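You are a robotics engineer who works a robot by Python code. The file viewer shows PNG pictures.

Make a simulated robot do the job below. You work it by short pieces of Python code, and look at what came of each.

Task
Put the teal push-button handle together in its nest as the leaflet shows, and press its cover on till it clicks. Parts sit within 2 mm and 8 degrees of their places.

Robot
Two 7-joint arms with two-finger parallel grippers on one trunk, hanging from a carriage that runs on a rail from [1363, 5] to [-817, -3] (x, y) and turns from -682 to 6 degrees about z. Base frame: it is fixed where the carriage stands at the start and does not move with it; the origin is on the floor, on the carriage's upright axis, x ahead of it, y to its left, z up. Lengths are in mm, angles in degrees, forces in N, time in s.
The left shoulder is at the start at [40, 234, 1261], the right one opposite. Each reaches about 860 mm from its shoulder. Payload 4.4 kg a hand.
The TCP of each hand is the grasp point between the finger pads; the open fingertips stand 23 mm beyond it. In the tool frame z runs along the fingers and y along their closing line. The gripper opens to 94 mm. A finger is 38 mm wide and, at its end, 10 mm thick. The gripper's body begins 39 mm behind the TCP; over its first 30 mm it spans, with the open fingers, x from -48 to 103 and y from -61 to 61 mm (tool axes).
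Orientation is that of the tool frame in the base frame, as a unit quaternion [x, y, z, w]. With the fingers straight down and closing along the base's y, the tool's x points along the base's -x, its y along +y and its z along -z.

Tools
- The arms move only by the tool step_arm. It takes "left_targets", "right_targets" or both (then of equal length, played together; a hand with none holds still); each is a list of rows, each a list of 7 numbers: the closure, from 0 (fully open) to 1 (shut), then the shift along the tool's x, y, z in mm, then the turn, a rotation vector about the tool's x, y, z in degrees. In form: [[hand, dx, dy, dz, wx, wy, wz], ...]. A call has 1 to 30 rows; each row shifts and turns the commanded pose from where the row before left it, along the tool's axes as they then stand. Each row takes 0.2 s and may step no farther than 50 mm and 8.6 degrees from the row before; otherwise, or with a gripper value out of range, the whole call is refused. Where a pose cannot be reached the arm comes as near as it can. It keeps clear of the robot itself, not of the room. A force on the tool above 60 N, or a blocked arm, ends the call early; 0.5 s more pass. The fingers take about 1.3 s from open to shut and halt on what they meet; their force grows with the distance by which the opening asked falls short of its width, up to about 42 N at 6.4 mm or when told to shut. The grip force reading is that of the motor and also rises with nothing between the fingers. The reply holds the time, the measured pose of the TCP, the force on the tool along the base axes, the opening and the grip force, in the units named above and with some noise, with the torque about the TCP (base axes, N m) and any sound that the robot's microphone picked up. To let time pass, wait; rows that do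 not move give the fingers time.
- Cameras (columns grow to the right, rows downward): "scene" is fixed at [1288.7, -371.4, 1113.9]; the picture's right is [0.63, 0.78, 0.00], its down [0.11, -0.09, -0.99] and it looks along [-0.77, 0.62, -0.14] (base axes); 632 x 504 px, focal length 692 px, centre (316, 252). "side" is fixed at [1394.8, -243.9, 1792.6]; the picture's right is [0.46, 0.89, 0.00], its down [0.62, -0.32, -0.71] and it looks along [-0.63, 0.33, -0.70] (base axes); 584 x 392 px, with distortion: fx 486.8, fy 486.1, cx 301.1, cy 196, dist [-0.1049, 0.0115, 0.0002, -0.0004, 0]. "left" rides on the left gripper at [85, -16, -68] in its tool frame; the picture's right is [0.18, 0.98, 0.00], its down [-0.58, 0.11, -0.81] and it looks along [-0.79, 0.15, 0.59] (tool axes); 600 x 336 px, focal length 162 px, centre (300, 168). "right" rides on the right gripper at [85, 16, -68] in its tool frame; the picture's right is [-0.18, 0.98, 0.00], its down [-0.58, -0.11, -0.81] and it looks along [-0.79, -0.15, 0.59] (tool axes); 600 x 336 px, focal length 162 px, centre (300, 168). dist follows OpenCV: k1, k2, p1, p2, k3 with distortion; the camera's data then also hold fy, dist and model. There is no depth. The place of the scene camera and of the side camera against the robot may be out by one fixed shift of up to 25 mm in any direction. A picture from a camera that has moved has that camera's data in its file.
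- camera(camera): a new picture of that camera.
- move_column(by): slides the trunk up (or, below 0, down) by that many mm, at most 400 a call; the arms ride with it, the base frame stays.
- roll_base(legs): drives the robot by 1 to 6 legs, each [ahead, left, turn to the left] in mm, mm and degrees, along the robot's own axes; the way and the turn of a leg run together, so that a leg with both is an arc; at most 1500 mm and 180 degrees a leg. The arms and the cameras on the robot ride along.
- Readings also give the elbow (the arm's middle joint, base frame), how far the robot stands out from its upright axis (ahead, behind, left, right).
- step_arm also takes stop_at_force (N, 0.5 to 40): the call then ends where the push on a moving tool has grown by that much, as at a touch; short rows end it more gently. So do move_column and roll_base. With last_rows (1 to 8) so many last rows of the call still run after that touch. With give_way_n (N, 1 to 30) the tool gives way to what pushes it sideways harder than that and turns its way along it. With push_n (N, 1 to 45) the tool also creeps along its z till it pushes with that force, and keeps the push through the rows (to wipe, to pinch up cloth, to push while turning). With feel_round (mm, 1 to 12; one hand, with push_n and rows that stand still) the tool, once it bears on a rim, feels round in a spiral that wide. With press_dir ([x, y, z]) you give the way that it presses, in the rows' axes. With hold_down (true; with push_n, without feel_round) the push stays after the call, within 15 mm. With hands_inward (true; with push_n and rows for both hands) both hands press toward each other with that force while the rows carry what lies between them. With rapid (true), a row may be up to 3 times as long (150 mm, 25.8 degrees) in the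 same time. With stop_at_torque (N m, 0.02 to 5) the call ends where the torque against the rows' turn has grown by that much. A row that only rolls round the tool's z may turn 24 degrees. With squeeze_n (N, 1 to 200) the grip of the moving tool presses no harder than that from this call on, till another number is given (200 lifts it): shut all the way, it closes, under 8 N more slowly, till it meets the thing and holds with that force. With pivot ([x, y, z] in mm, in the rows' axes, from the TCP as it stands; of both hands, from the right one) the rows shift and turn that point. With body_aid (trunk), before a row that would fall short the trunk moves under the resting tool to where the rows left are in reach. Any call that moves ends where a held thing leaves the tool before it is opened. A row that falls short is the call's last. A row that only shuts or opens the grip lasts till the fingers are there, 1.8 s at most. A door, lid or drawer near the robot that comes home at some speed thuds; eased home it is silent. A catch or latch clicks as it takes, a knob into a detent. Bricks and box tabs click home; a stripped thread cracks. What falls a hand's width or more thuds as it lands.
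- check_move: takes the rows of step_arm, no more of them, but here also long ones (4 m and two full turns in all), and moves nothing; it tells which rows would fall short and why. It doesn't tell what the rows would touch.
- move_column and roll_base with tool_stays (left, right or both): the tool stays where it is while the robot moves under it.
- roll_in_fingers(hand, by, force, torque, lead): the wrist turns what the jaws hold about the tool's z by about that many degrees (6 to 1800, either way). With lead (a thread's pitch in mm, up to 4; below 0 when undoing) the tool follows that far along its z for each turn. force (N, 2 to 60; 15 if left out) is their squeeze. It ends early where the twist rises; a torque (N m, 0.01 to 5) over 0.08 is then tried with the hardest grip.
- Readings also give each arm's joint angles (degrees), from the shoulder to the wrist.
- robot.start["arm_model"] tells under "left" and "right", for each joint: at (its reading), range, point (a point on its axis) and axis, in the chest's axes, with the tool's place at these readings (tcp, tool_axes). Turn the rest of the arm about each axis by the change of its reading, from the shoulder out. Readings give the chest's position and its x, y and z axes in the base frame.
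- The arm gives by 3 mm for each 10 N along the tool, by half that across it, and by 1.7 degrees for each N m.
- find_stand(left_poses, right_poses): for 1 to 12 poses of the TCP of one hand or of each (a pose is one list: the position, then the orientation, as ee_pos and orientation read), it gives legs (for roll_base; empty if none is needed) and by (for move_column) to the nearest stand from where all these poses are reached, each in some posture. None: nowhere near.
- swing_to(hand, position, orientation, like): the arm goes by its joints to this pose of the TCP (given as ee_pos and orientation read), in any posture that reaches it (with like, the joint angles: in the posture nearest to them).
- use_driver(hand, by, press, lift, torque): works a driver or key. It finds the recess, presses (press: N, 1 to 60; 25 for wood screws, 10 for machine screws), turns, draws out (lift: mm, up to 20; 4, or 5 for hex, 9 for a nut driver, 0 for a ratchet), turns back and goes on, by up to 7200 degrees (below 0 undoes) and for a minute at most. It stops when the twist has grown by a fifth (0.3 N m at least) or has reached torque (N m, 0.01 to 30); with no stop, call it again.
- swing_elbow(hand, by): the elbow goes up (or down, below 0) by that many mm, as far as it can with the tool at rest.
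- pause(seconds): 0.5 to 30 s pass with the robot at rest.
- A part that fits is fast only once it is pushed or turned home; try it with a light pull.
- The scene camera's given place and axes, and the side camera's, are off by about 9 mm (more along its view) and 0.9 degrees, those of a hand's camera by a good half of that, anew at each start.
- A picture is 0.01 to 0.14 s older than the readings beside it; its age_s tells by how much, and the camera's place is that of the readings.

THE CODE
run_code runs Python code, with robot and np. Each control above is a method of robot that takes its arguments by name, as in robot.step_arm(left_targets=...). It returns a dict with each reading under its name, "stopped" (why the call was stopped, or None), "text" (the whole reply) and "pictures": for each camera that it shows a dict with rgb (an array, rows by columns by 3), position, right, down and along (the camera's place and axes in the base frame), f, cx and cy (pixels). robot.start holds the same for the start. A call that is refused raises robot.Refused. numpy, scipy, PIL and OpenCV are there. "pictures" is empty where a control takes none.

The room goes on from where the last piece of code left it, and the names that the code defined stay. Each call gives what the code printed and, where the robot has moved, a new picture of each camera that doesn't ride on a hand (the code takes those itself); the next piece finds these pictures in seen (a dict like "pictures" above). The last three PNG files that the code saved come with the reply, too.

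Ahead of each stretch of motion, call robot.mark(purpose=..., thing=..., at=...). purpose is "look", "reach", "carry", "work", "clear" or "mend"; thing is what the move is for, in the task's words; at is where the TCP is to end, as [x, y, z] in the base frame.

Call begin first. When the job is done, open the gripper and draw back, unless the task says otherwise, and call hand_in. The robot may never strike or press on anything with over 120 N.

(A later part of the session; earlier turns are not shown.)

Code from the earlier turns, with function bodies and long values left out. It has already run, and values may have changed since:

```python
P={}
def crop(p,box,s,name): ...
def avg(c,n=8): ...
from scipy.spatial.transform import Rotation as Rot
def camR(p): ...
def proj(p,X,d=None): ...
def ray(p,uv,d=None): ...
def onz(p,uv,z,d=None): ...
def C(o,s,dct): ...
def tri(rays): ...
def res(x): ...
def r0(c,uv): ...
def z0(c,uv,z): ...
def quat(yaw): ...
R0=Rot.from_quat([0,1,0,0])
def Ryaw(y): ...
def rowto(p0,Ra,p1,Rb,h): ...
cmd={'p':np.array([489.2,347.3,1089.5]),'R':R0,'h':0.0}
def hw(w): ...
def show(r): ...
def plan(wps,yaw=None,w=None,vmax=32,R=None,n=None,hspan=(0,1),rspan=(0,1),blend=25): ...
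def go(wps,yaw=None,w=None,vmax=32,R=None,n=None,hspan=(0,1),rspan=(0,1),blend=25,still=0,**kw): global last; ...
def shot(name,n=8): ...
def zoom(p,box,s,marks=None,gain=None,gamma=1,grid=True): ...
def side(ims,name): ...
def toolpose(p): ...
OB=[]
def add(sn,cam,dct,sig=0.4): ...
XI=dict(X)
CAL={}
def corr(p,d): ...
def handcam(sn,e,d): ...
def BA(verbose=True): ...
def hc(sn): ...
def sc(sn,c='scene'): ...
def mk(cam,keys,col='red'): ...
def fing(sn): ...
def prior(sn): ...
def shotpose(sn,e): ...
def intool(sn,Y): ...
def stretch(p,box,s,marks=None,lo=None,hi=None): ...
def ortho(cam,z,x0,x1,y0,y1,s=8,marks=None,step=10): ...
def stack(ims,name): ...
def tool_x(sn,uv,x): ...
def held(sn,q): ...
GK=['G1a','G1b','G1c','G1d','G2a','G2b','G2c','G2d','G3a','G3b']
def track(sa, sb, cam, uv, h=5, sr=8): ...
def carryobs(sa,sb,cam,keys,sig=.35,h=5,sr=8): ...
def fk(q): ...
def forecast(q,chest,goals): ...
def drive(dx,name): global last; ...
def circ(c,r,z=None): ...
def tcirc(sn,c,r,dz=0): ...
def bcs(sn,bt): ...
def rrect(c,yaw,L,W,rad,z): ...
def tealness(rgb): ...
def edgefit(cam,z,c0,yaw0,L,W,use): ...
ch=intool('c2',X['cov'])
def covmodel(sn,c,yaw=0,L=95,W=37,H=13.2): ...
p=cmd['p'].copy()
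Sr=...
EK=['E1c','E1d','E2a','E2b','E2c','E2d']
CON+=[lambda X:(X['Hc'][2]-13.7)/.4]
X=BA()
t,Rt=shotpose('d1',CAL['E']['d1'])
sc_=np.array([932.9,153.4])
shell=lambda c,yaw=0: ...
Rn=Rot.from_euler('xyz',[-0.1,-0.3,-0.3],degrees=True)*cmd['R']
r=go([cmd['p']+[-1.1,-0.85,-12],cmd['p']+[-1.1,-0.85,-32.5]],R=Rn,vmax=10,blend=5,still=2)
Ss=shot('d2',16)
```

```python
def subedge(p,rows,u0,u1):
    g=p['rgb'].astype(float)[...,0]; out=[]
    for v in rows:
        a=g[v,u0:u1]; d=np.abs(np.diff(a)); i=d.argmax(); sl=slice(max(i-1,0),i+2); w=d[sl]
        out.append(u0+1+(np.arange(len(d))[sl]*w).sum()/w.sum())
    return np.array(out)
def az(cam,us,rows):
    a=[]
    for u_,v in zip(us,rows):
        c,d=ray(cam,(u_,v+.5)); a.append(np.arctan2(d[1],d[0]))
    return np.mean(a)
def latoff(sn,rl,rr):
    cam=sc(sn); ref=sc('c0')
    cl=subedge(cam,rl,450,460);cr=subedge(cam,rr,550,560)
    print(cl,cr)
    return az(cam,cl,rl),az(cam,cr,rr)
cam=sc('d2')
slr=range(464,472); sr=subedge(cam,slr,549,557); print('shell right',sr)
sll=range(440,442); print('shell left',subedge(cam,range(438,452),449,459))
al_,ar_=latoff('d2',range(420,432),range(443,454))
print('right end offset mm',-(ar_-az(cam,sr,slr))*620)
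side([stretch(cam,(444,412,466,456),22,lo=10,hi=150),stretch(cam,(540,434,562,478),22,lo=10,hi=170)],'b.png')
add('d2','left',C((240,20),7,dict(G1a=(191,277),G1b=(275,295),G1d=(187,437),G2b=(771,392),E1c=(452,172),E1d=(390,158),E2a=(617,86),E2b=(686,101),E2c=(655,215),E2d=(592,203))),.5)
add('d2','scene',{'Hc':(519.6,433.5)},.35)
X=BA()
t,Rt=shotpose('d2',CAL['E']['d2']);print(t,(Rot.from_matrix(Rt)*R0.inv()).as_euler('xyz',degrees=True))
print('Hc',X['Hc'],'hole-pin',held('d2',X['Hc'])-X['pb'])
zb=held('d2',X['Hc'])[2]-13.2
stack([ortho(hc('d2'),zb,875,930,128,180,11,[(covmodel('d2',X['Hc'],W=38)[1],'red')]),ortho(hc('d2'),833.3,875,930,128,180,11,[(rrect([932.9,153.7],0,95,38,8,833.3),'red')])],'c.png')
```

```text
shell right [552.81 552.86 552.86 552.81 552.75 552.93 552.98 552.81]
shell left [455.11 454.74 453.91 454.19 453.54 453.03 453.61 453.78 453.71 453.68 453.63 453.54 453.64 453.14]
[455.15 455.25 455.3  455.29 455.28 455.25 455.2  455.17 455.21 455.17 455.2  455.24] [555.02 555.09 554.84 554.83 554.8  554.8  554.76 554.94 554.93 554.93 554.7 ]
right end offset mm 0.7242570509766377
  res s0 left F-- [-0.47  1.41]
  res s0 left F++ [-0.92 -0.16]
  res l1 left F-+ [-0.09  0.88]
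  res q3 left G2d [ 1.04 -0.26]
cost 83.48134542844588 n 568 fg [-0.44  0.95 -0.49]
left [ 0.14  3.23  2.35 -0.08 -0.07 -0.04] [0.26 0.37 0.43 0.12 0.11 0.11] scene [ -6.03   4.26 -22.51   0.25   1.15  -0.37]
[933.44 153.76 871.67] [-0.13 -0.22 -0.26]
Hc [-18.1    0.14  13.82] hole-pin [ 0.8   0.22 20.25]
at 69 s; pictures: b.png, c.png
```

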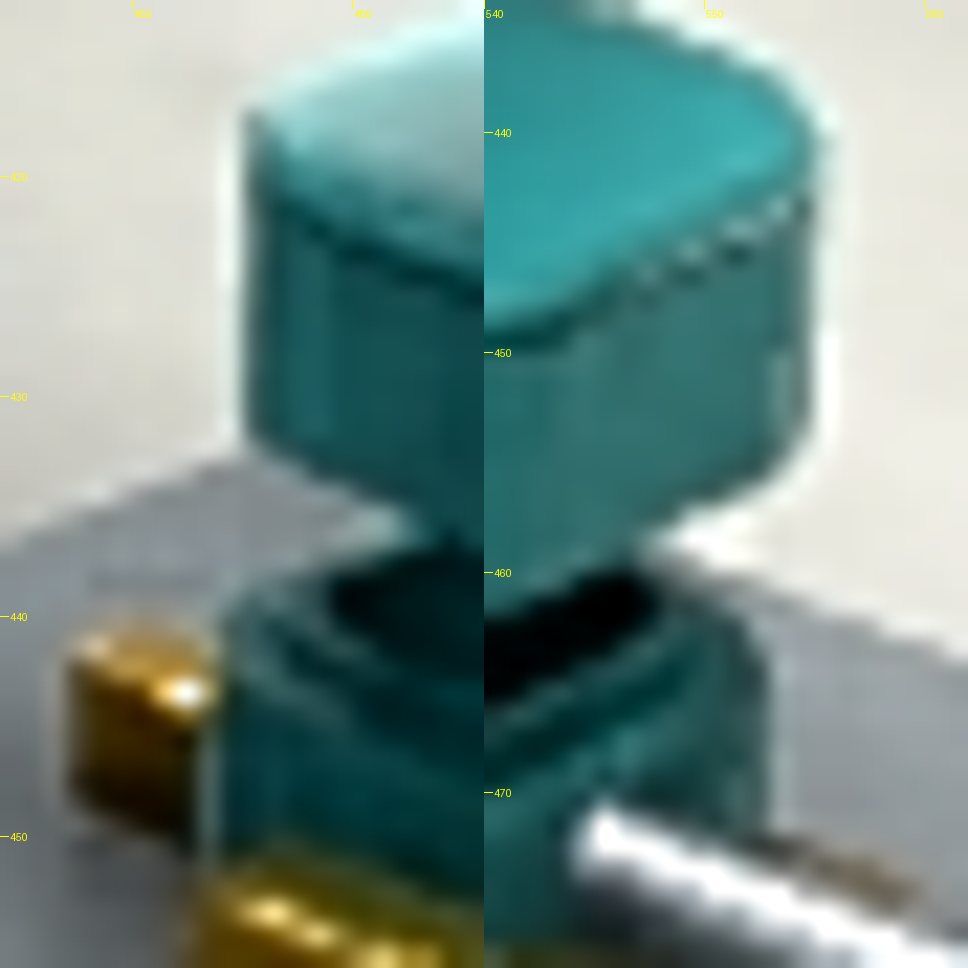

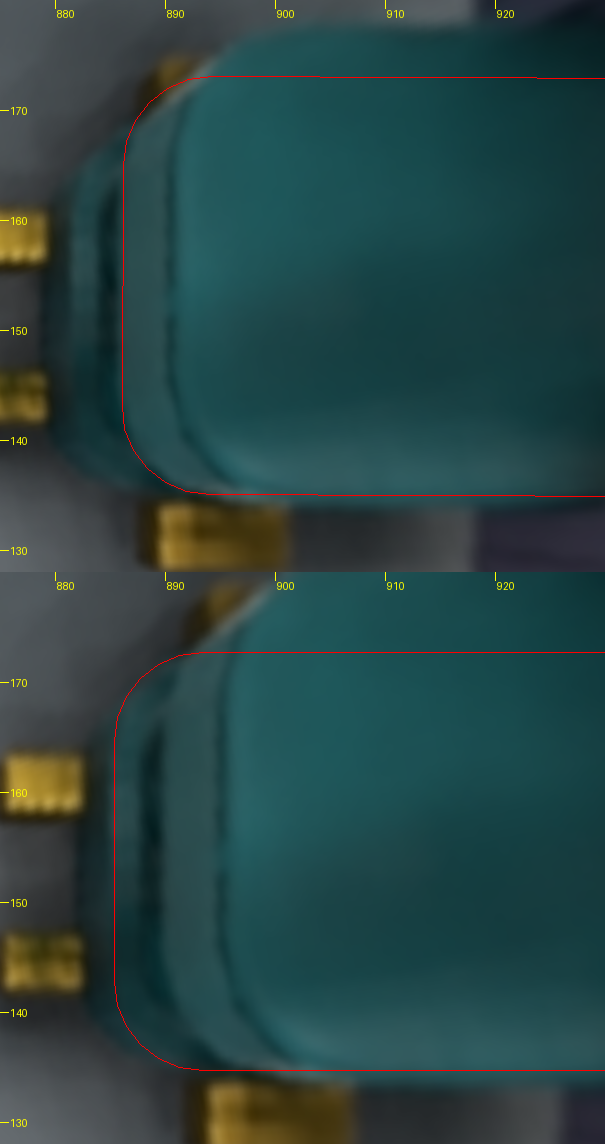

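```python
robot.mark(purpose='carry',thing='teal cover',at=[932.7,153.6,860])
p=cmd['p'].copy()
r=go([p+[-0.75,-0.15,-2],p+[-0.75,-0.15,-14]],n=12,blend=0.5,still=2,stop_at_force=7)
St=shot('d3',16)
print(prior('d3')[0],(Rot.from_matrix(prior('d3')[1])*R0.inv()).as_euler('xyz',degrees=True))
zoom(St['left'],(240,20,380,185),7,mk(hc('d3'),GK+EK)+[(proj(hc('d3'),c),'red') for c in covmodel('d3',X['Hc'],W=38)[2:]],gamma=.8).save('a.png')
zoom(St['scene'],(440,400,570,490),10,gamma=.8).save('b.png')
```

```text
stopped : stopped in row 12 (left hand): the force on the tool changed by as much as was asked; the commanded pose now lies on the row's line, as far along as the tool got | clock : 71.8 | left_ee_pos : [933.5, 153.3, 860.3] | left_orientation : [-0.001, 1.0, 0.0, 0.001] | left_wrist_force : [-0.6, 0.4, 0.7] | left_moment : [0.03, -0.04, 0.0] | left_grip_width : 37.2 | left_grip_force : 41.8 | left_joint angles : [51.2, 18.4, -67.4, 61.3, 54.1, -79.2, 38.4] | left_elbow : [670.5, 330.4, 1100.8] | robot x, y, heading : [337.2, 3.8, 0.6] | chest position : [340.7, 1.6, 1318.2] | 
cmd [933.5 153.3 860.3] [-0.1 -0.3 -0.9]
  > left joints allow a turn about the tool's z of: [210.0, -170.0]
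  > heard: snap
  > stopped in row 12 (left hand): the force on the tool changed by as much as was asked; the commanded pose now lies on the row's line, as far along as the tool got
d3 cam [848.8 137.4 928.6] in cmd tool [ 84.08 -17.34 -68.71] 
 [[0.2011, 0.9796, 0.0004], [-0.5828, 0.12, -0.8037], [-0.7874, 0.1613, 0.595]]
[933.65 153.29 860.45] [-0.09 -0.18 -0.25]
at 72 s; pictures: scene, side, a.png, b.png
```

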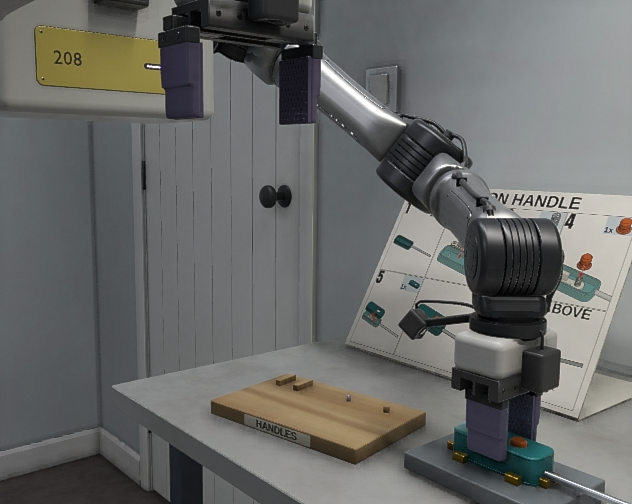

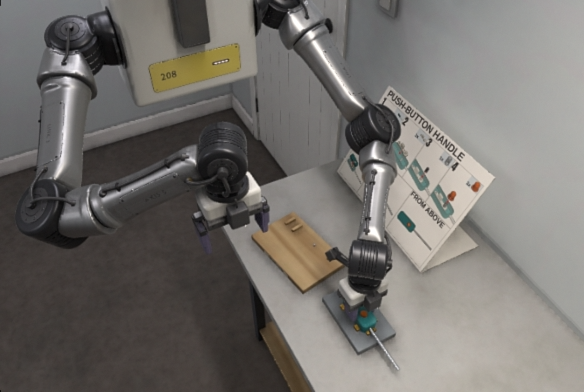

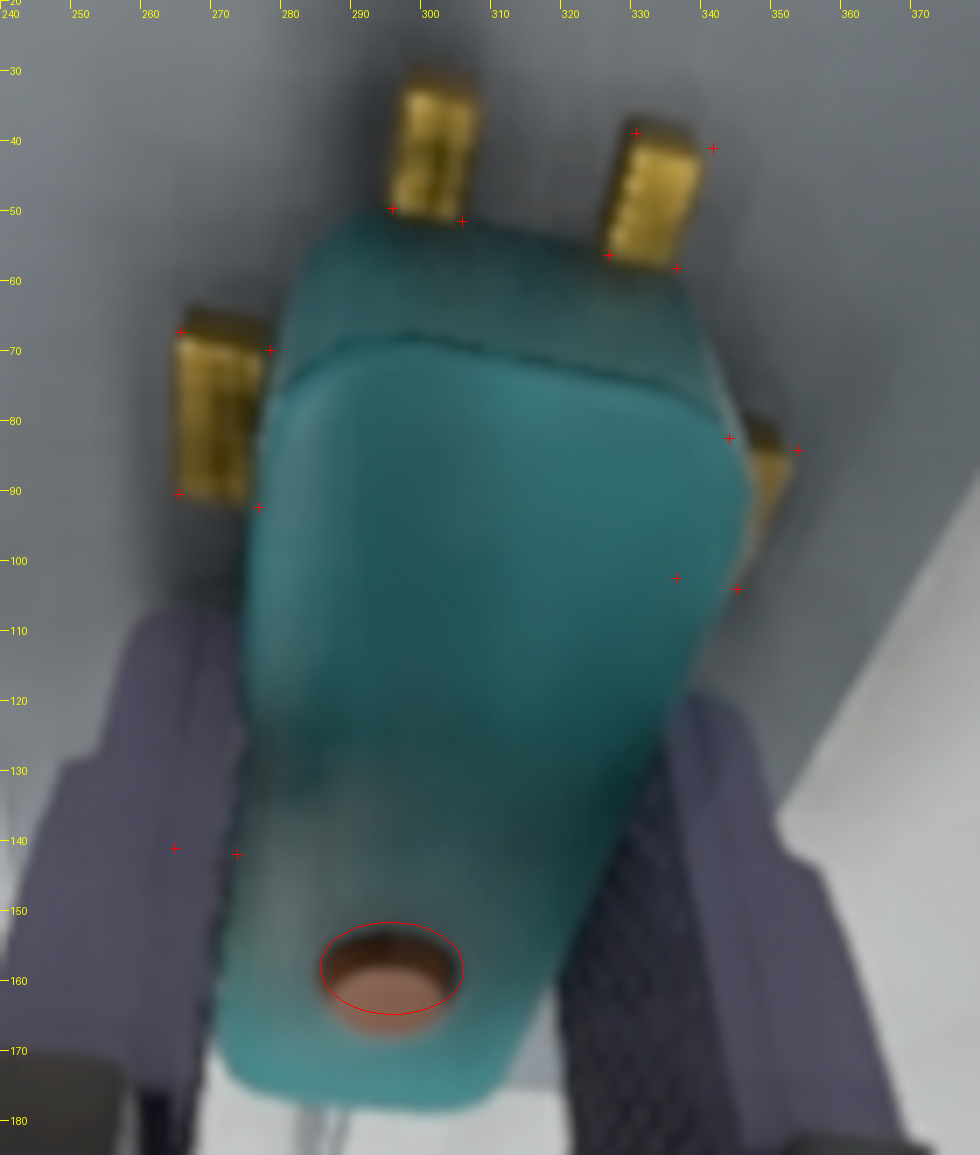

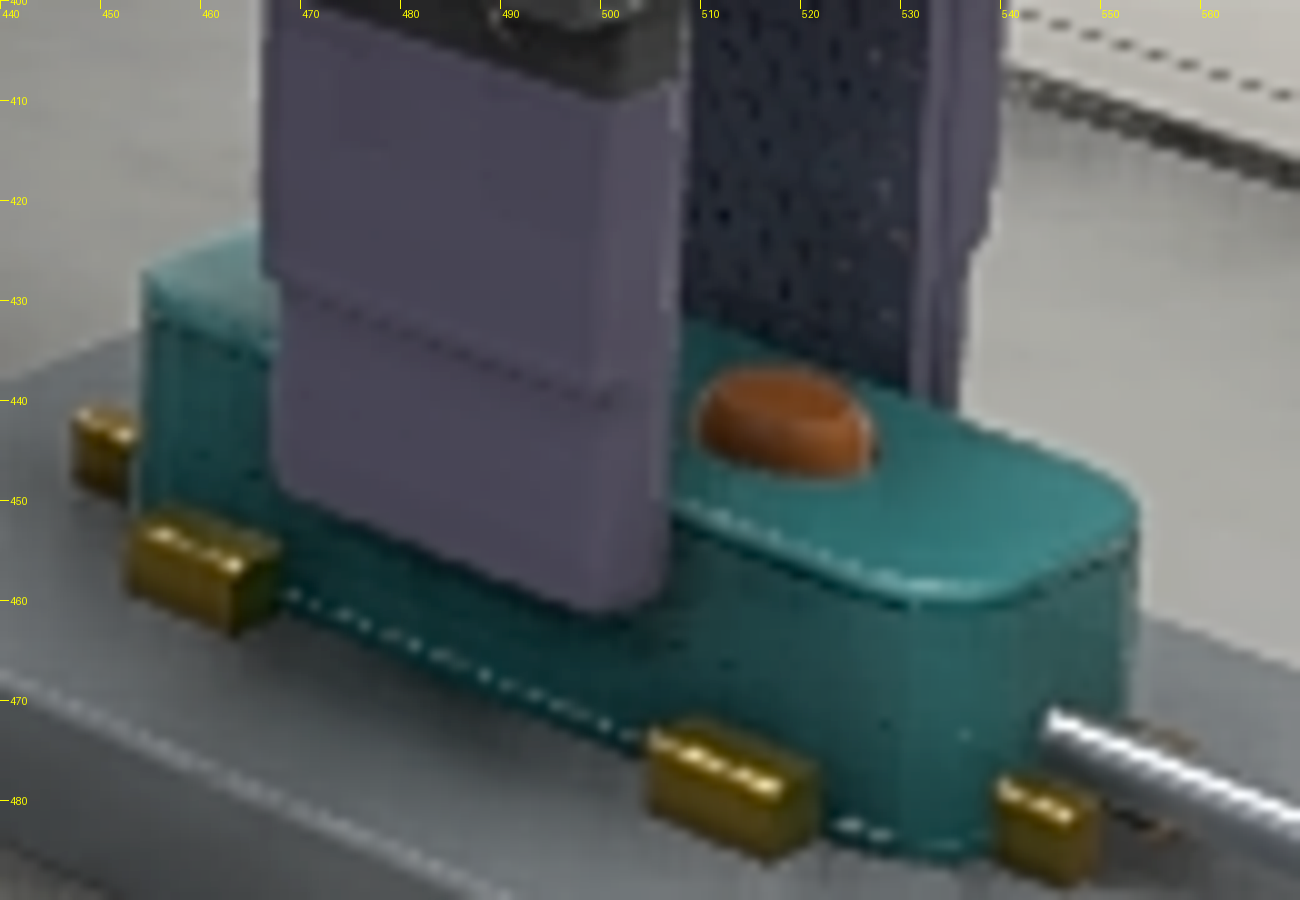

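```python
robot.mark(purpose='work',thing='teal cover',at=[933,153.5,859])
r=go([cmd['p']+[0,0,-8]],n=7,still=1,stop_at_force=20)
Su=shot('d4',16)
print(prior('d4')[0])
stack([zoom(St['scene'],(440,415,570,490),9,gamma=.7),zoom(Su['scene'],(440,415,570,490),9,gamma=.7)],'b.png')
```

```text
stopped : None | clock : 73.6 | left_ee_pos : [933.5, 153.3, 860.0] | left_orientation : [-0.001, 1.0, -0.001, 0.002] | left_wrist_force : [-5.9, 0.7, 16.3] | left_moment : [0.05, 0.02, 0.03] | left_grip_width : 37.2 | left_grip_force : 41.7 | left_joint angles : [51.1, 18.4, -67.4, 61.3, 54.0, -79.2, 38.4] | left_elbow : [668.0, 328.9, 1098.1] | robot x, y, heading : [337.1, 3.8, 0.6] | chest position : [340.8, 1.9, 1318.3] | 
cmd [933.5 153.3 852.3] [-0.1 -0.3 -0.9]
  > left joints allow a turn about the tool's z of: [210.0, -170.0]
d4 cam [848.7 137.4 928.3] in cmd tool [ 84.14 -17.36 -76.41] 
 [[0.2013, 0.9795, 0.0012], [-0.5821, 0.1206, -0.8041], [-0.7878, 0.1611, 0.5944]]
[933.7  153.27 860.25]
at 74 s; pictures: scene, side, b.png
```

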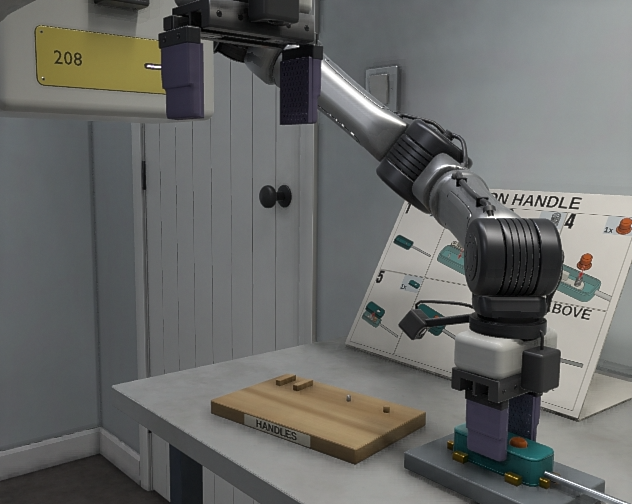

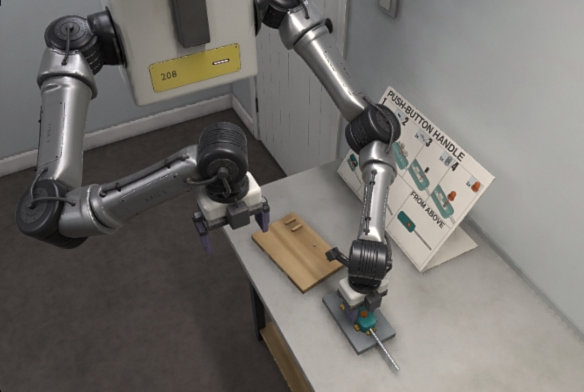

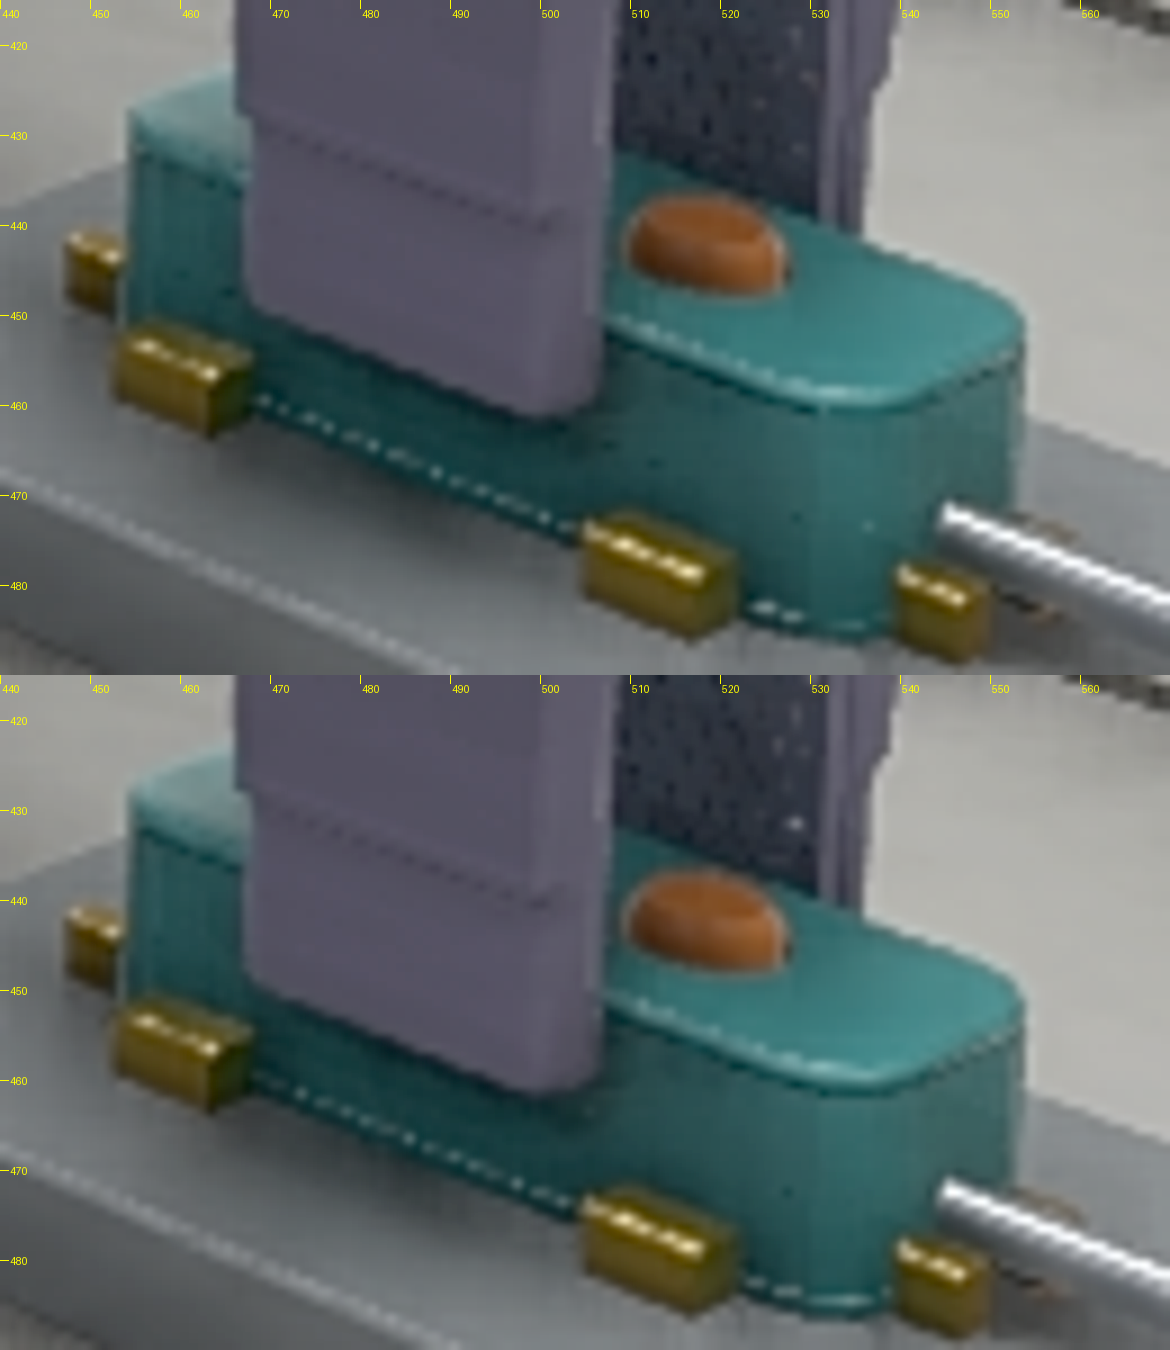

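```python
robot.mark(purpose='work',thing='teal cover',at=[933,153.5,862.5])
r=go([cmd['p']+[0,0,6.5]],n=3)
if r['left_ee_pos'][2]<861.8:
    r=go([cmd['p']+[0,0,4]],n=3,still=3)
Sv=shot('d5',16)
print(prior('d5')[0])
stack([zoom(Su['scene'],(440,415,632,504),6.5,gamma=.7),zoom(Sv['scene'],(440,415,632,504),6.5,gamma=.7)],'b.png')
```

```text
stopped : None | clock : 74.4 | left_ee_pos : [933.5, 153.3, 860.2] | left_orientation : [-0.001, 1.0, 0.0, 0.002] | left_wrist_force : [-0.6, 0.7, 1.4] | left_moment : [0.05, -0.06, 0.05] | left_grip_width : 37.2 | left_grip_force : 41.5 | left_joint angles : [51.2, 18.4, -67.3, 61.3, 53.9, -79.3, 38.4] | left_elbow : [668.0, 328.9, 1098.1] | robot x, y, heading : [337.2, 3.8, 0.6] | chest position : [340.7, 1.7, 1318.0] | 
cmd [933.5 153.3 858.8] [-0.1 -0.3 -0.9]
  > left joints allow a turn about the tool's z of: [210.0, -170.0]
stopped : None | clock : 75.7 | left_ee_pos : [932.1, 154.2, 863.0] | left_orientation : [-0.001, 1.0, -0.001, 0.001] | left_wrist_force : [1.4, -0.1, -0.7] | left_moment : [0.0, 0.01, 0.0] | left_grip_width : 37.2 | left_grip_force : 41.5 | left_joint angles : [51.1, 18.7, -67.2, 62.0, 54.0, -79.7, 38.6] | left_elbow : [668.7, 331.8, 1101.6] | robot x, y, heading : [337.1, 3.8, 0.6] | chest position : [340.7, 1.6, 1318.2] | 
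cmd [933.5 153.3 862.8] [-0.1 -0.3 -0.9]
  > left joints allow a turn about the tool's z of: [210.0, -170.0]
d5 cam [846.6 138.7 931.2] in cmd tool [ 86.3  -16.08 -68.83] 
 [[0.2025, 0.9793, 0.003], [-0.582, 0.1229, -0.8038], [-0.7876, 0.161, 0.5948]]
[932.45 154.01 863.05]
at 76 s; pictures: scene, side, b.png
```

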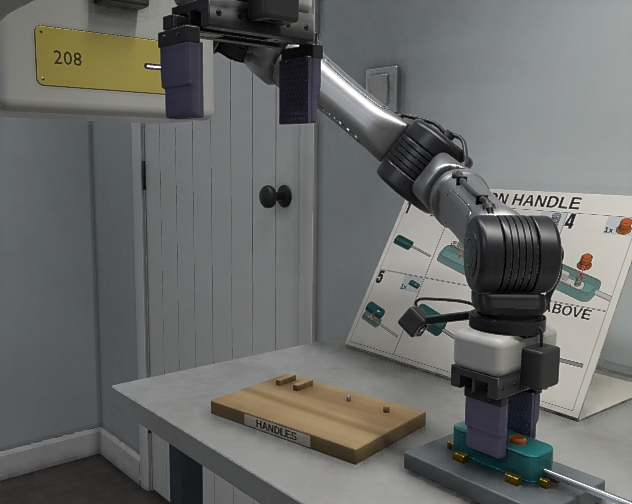

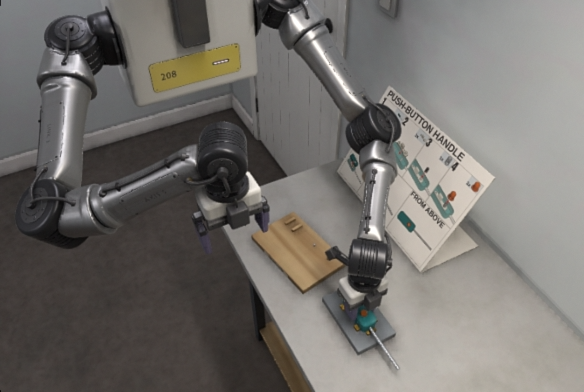

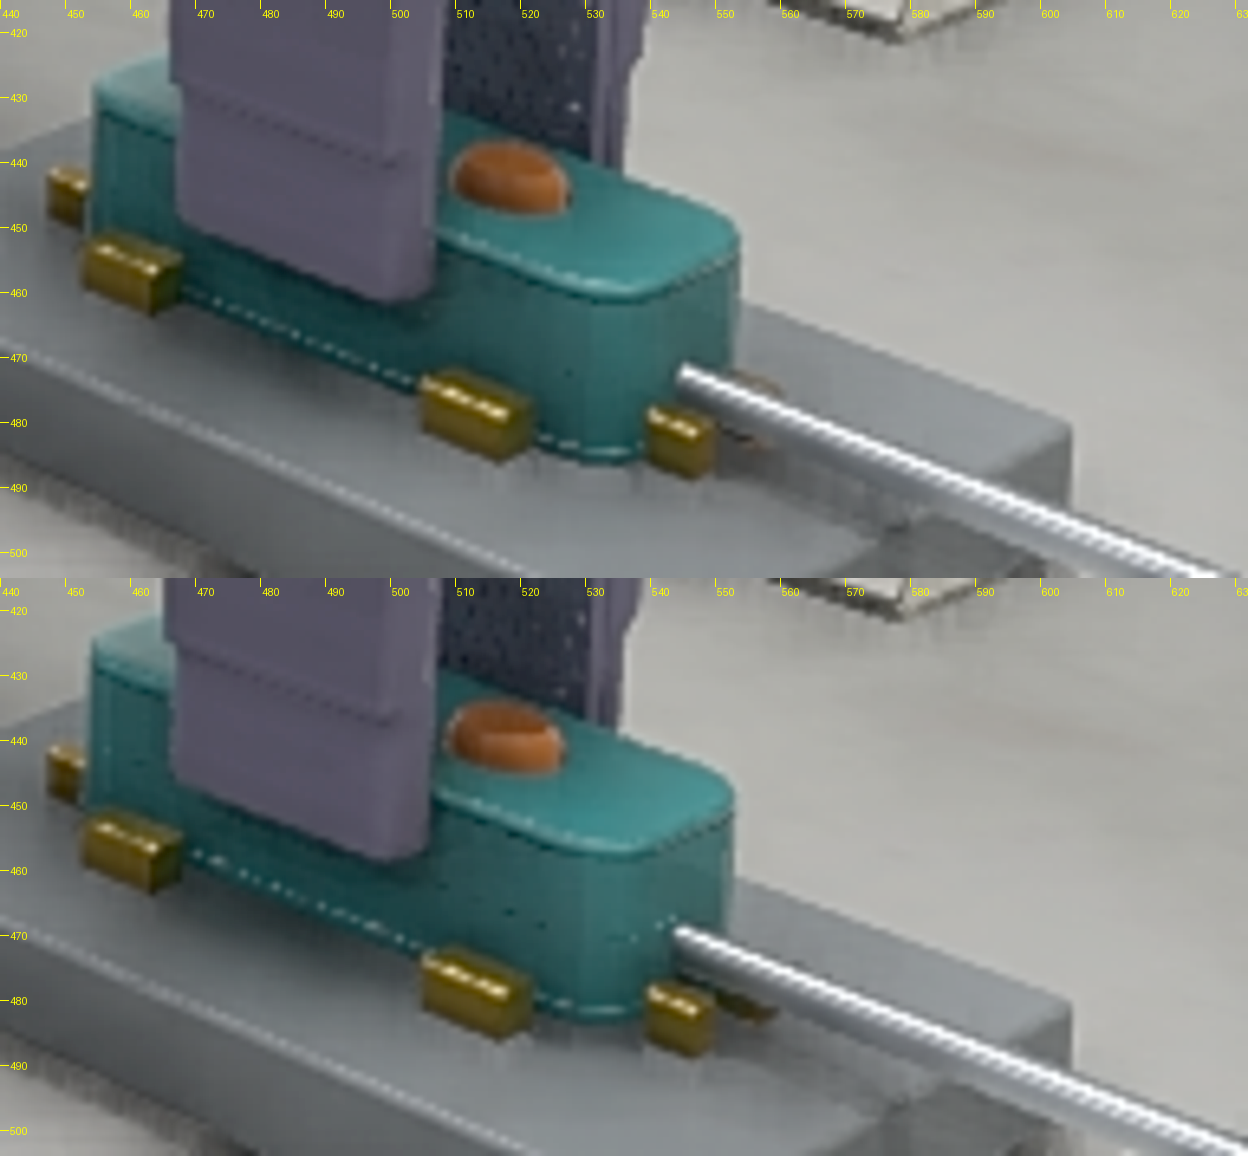

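```python
robot.mark(purpose='carry',thing='teal push-button handle',at=[933,153.5,860])
r=go([cmd['p']+[0.3,-0.1,-4.3]],n=4,still=2)
Sw=shot('d6',16)
stack([zoom(Su['scene'],(440,415,632,504),6.5,gamma=.7),zoom(Sw['scene'],(440,415,632,504),6.5,gamma=.7)],'b.png')
```

```text
stopped : None | clock : 77.0 | left_ee_pos : [932.6, 153.1, 860.2] | left_orientation : [-0.001, 1.0, 0.0, 0.002] | left_wrist_force : [-1.2, 0.4, 3.5] | left_moment : [0.05, -0.04, 0.0] | left_grip_width : 37.2 | left_grip_force : 41.7 | left_joint angles : [51.0, 18.5, -67.2, 61.5, 53.8, -79.3, 38.4] | left_elbow : [667.8, 330.8, 1099.0] | robot x, y, heading : [337.1, 3.8, 0.6] | chest position : [340.8, 1.7, 1318.3] | 
cmd [933.8 153.2 858.5] [-0.1 -0.3 -0.9]
  > left joints allow a turn about the tool's z of: [210.0, -170.0]
d6 cam [847.1 139.2 928.2] in cmd tool [ 86.1  -15.48 -70.13] 
 [[0.2014, 0.9795, -0.0005], [-0.5806, 0.119, -0.8054], [-0.7889, 0.1625, 0.5927]]
at 77 s; pictures: scene, side, b.png
```

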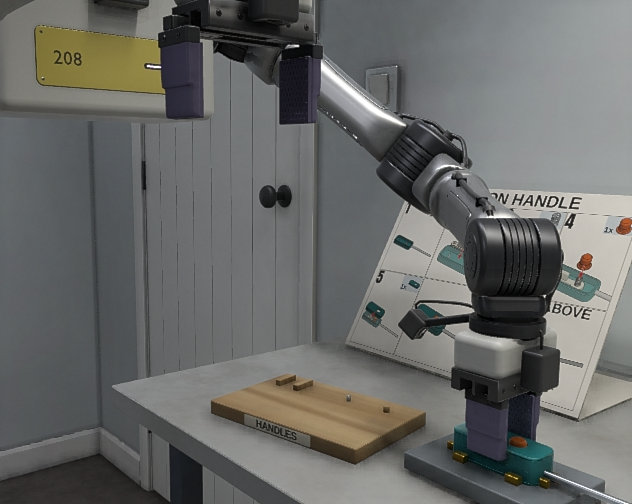

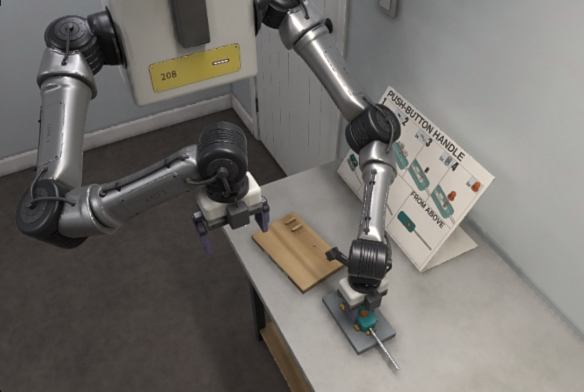

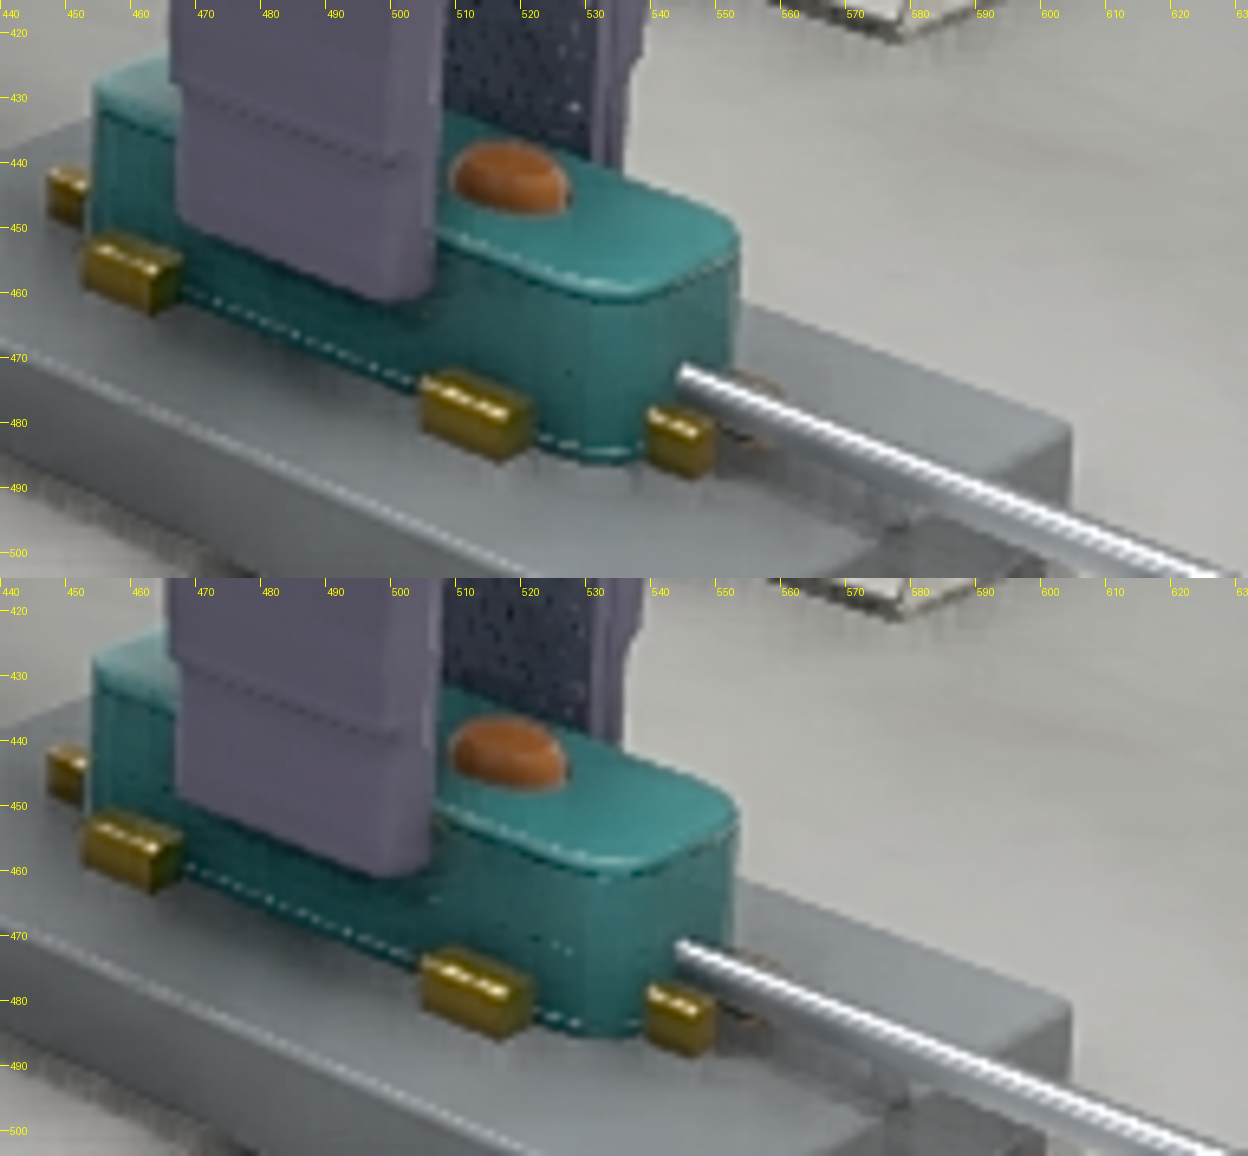

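```python
robot.mark(purpose='clear',thing='teal push-button handle',at=[930,153,975])
cmd['h']=hw(94)
rows,p,Rc,h=plan([cmd['p']+[0,0,50],[930,153,975]],vmax=26)
rows=[[hw(60),0,0,0,0,0,0]]+rows
print(robot.check_move(left_targets=rows)['text'])
r=robot.step_arm(left_targets=rows); last=r; cmd.update(p=p,R=Rc,h=h); show(r)
Sx=shot('e1',16)
zoom(Sx['scene'],(400,400,632,504),6,gamma=.8).save('a.png')
ortho(hc('e1'),846.5,860,1030,110,200,7,[(circ(X['pb'],7.75),'cyan'),(rrect([932.9,153.6],0,95,38,8,846),'red')]).save('b.png')
stack([zoom(P['side'],(200,80,520,385),2.5,grid=False),zoom(Sx['side'],(200,80,520,385),2.5,grid=False)],'c.png')
```

```text
every row is in reach
stopped : None | clock : 79.7 | left_ee_pos : [931.0, 153.8, 976.5] | left_orientation : [-0.001, 1.0, 0.002, -0.001] | left_wrist_force : [-0.4, 0.4, -0.3] | left_moment : [-0.01, 0.03, 0.02] | left_grip_width : 94.3 | left_grip_force : 0.2 | left_joint angles : [57.1, 23.8, -64.3, 77.1, 58.5, -93.2, 45.1] | left_elbow : [680.0, 363.7, 1139.5] | robot x, y, heading : [337.1, 3.8, 0.6] | chest position : [340.7, 1.6, 1318.3] | 
cmd [930. 153. 975.] [-0.1 -0.3 -0.9]
  > left joints allow a turn about the tool's z of: [220.0, -170.0]
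e1 cam [ 844.7  137.1 1046.2] in cmd tool [ 84.66 -17.36 -71.62] 
 [[0.2015, 0.9795, -0.0056], [-0.5856, 0.1159, -0.8023], [-0.7851, 0.165, 0.597]]
at 80 s; pictures: scene, side, a.png, b.png, c.png
```

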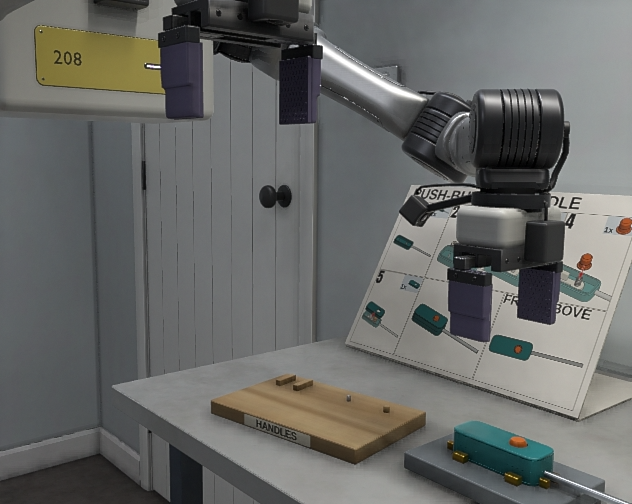

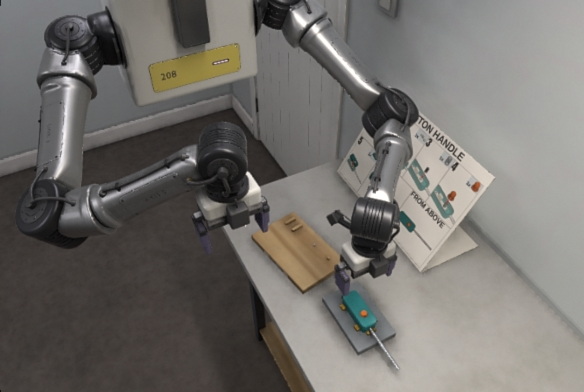

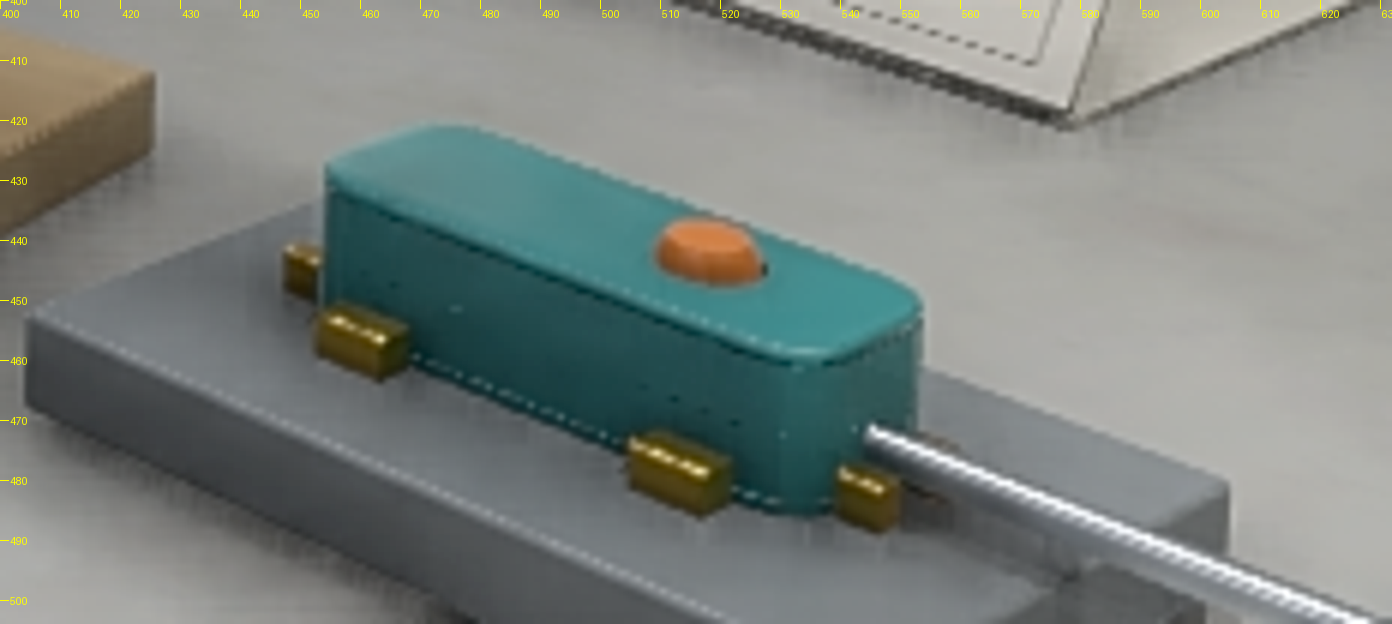

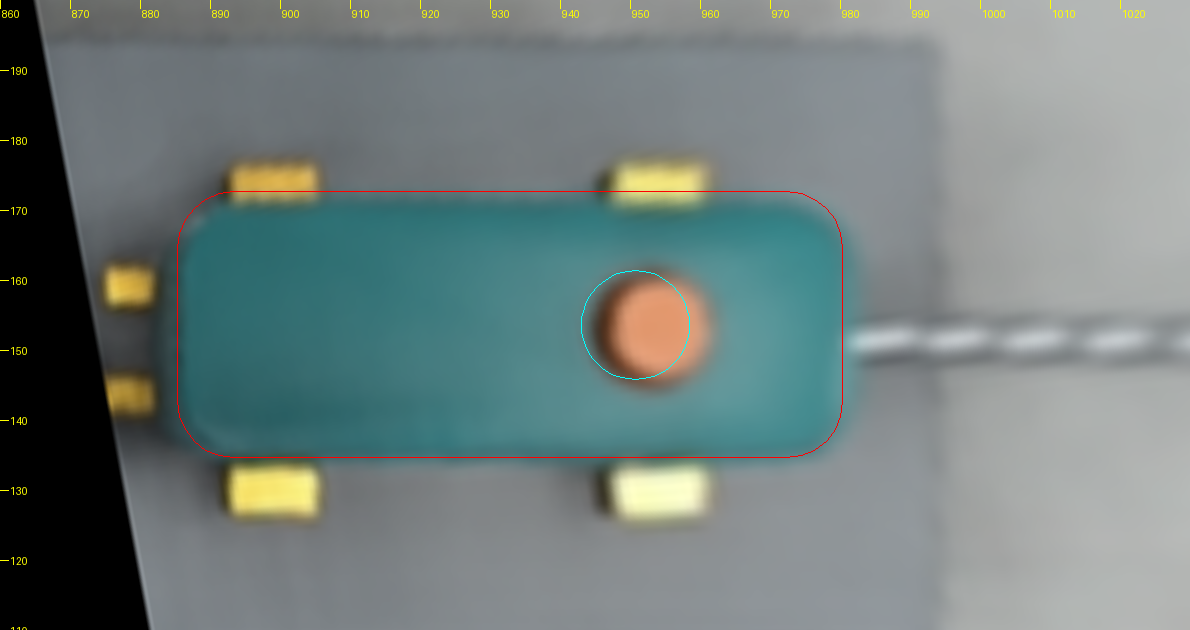

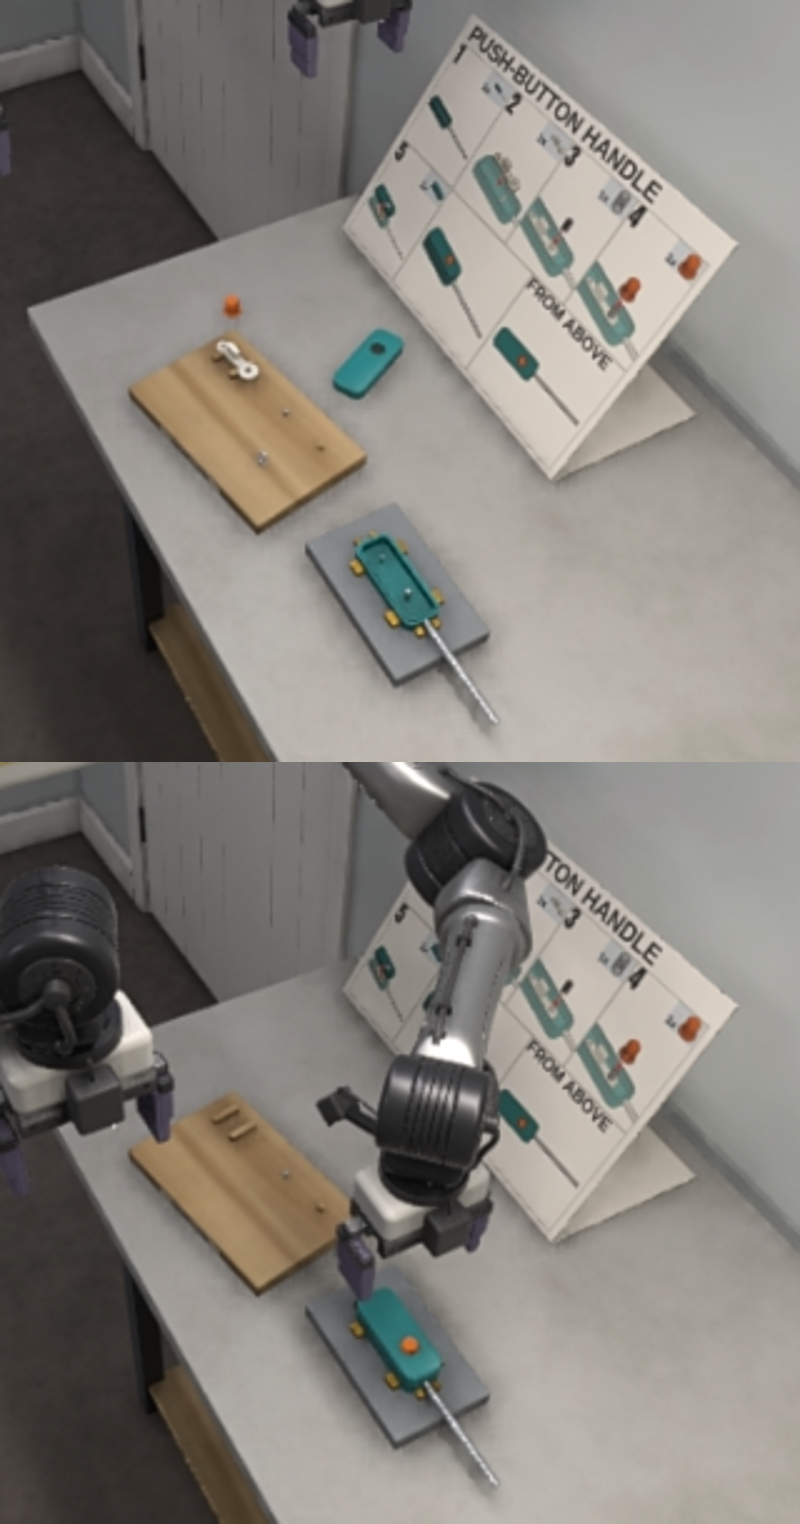

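Request:
hand_in()

```text
Handed in.
```

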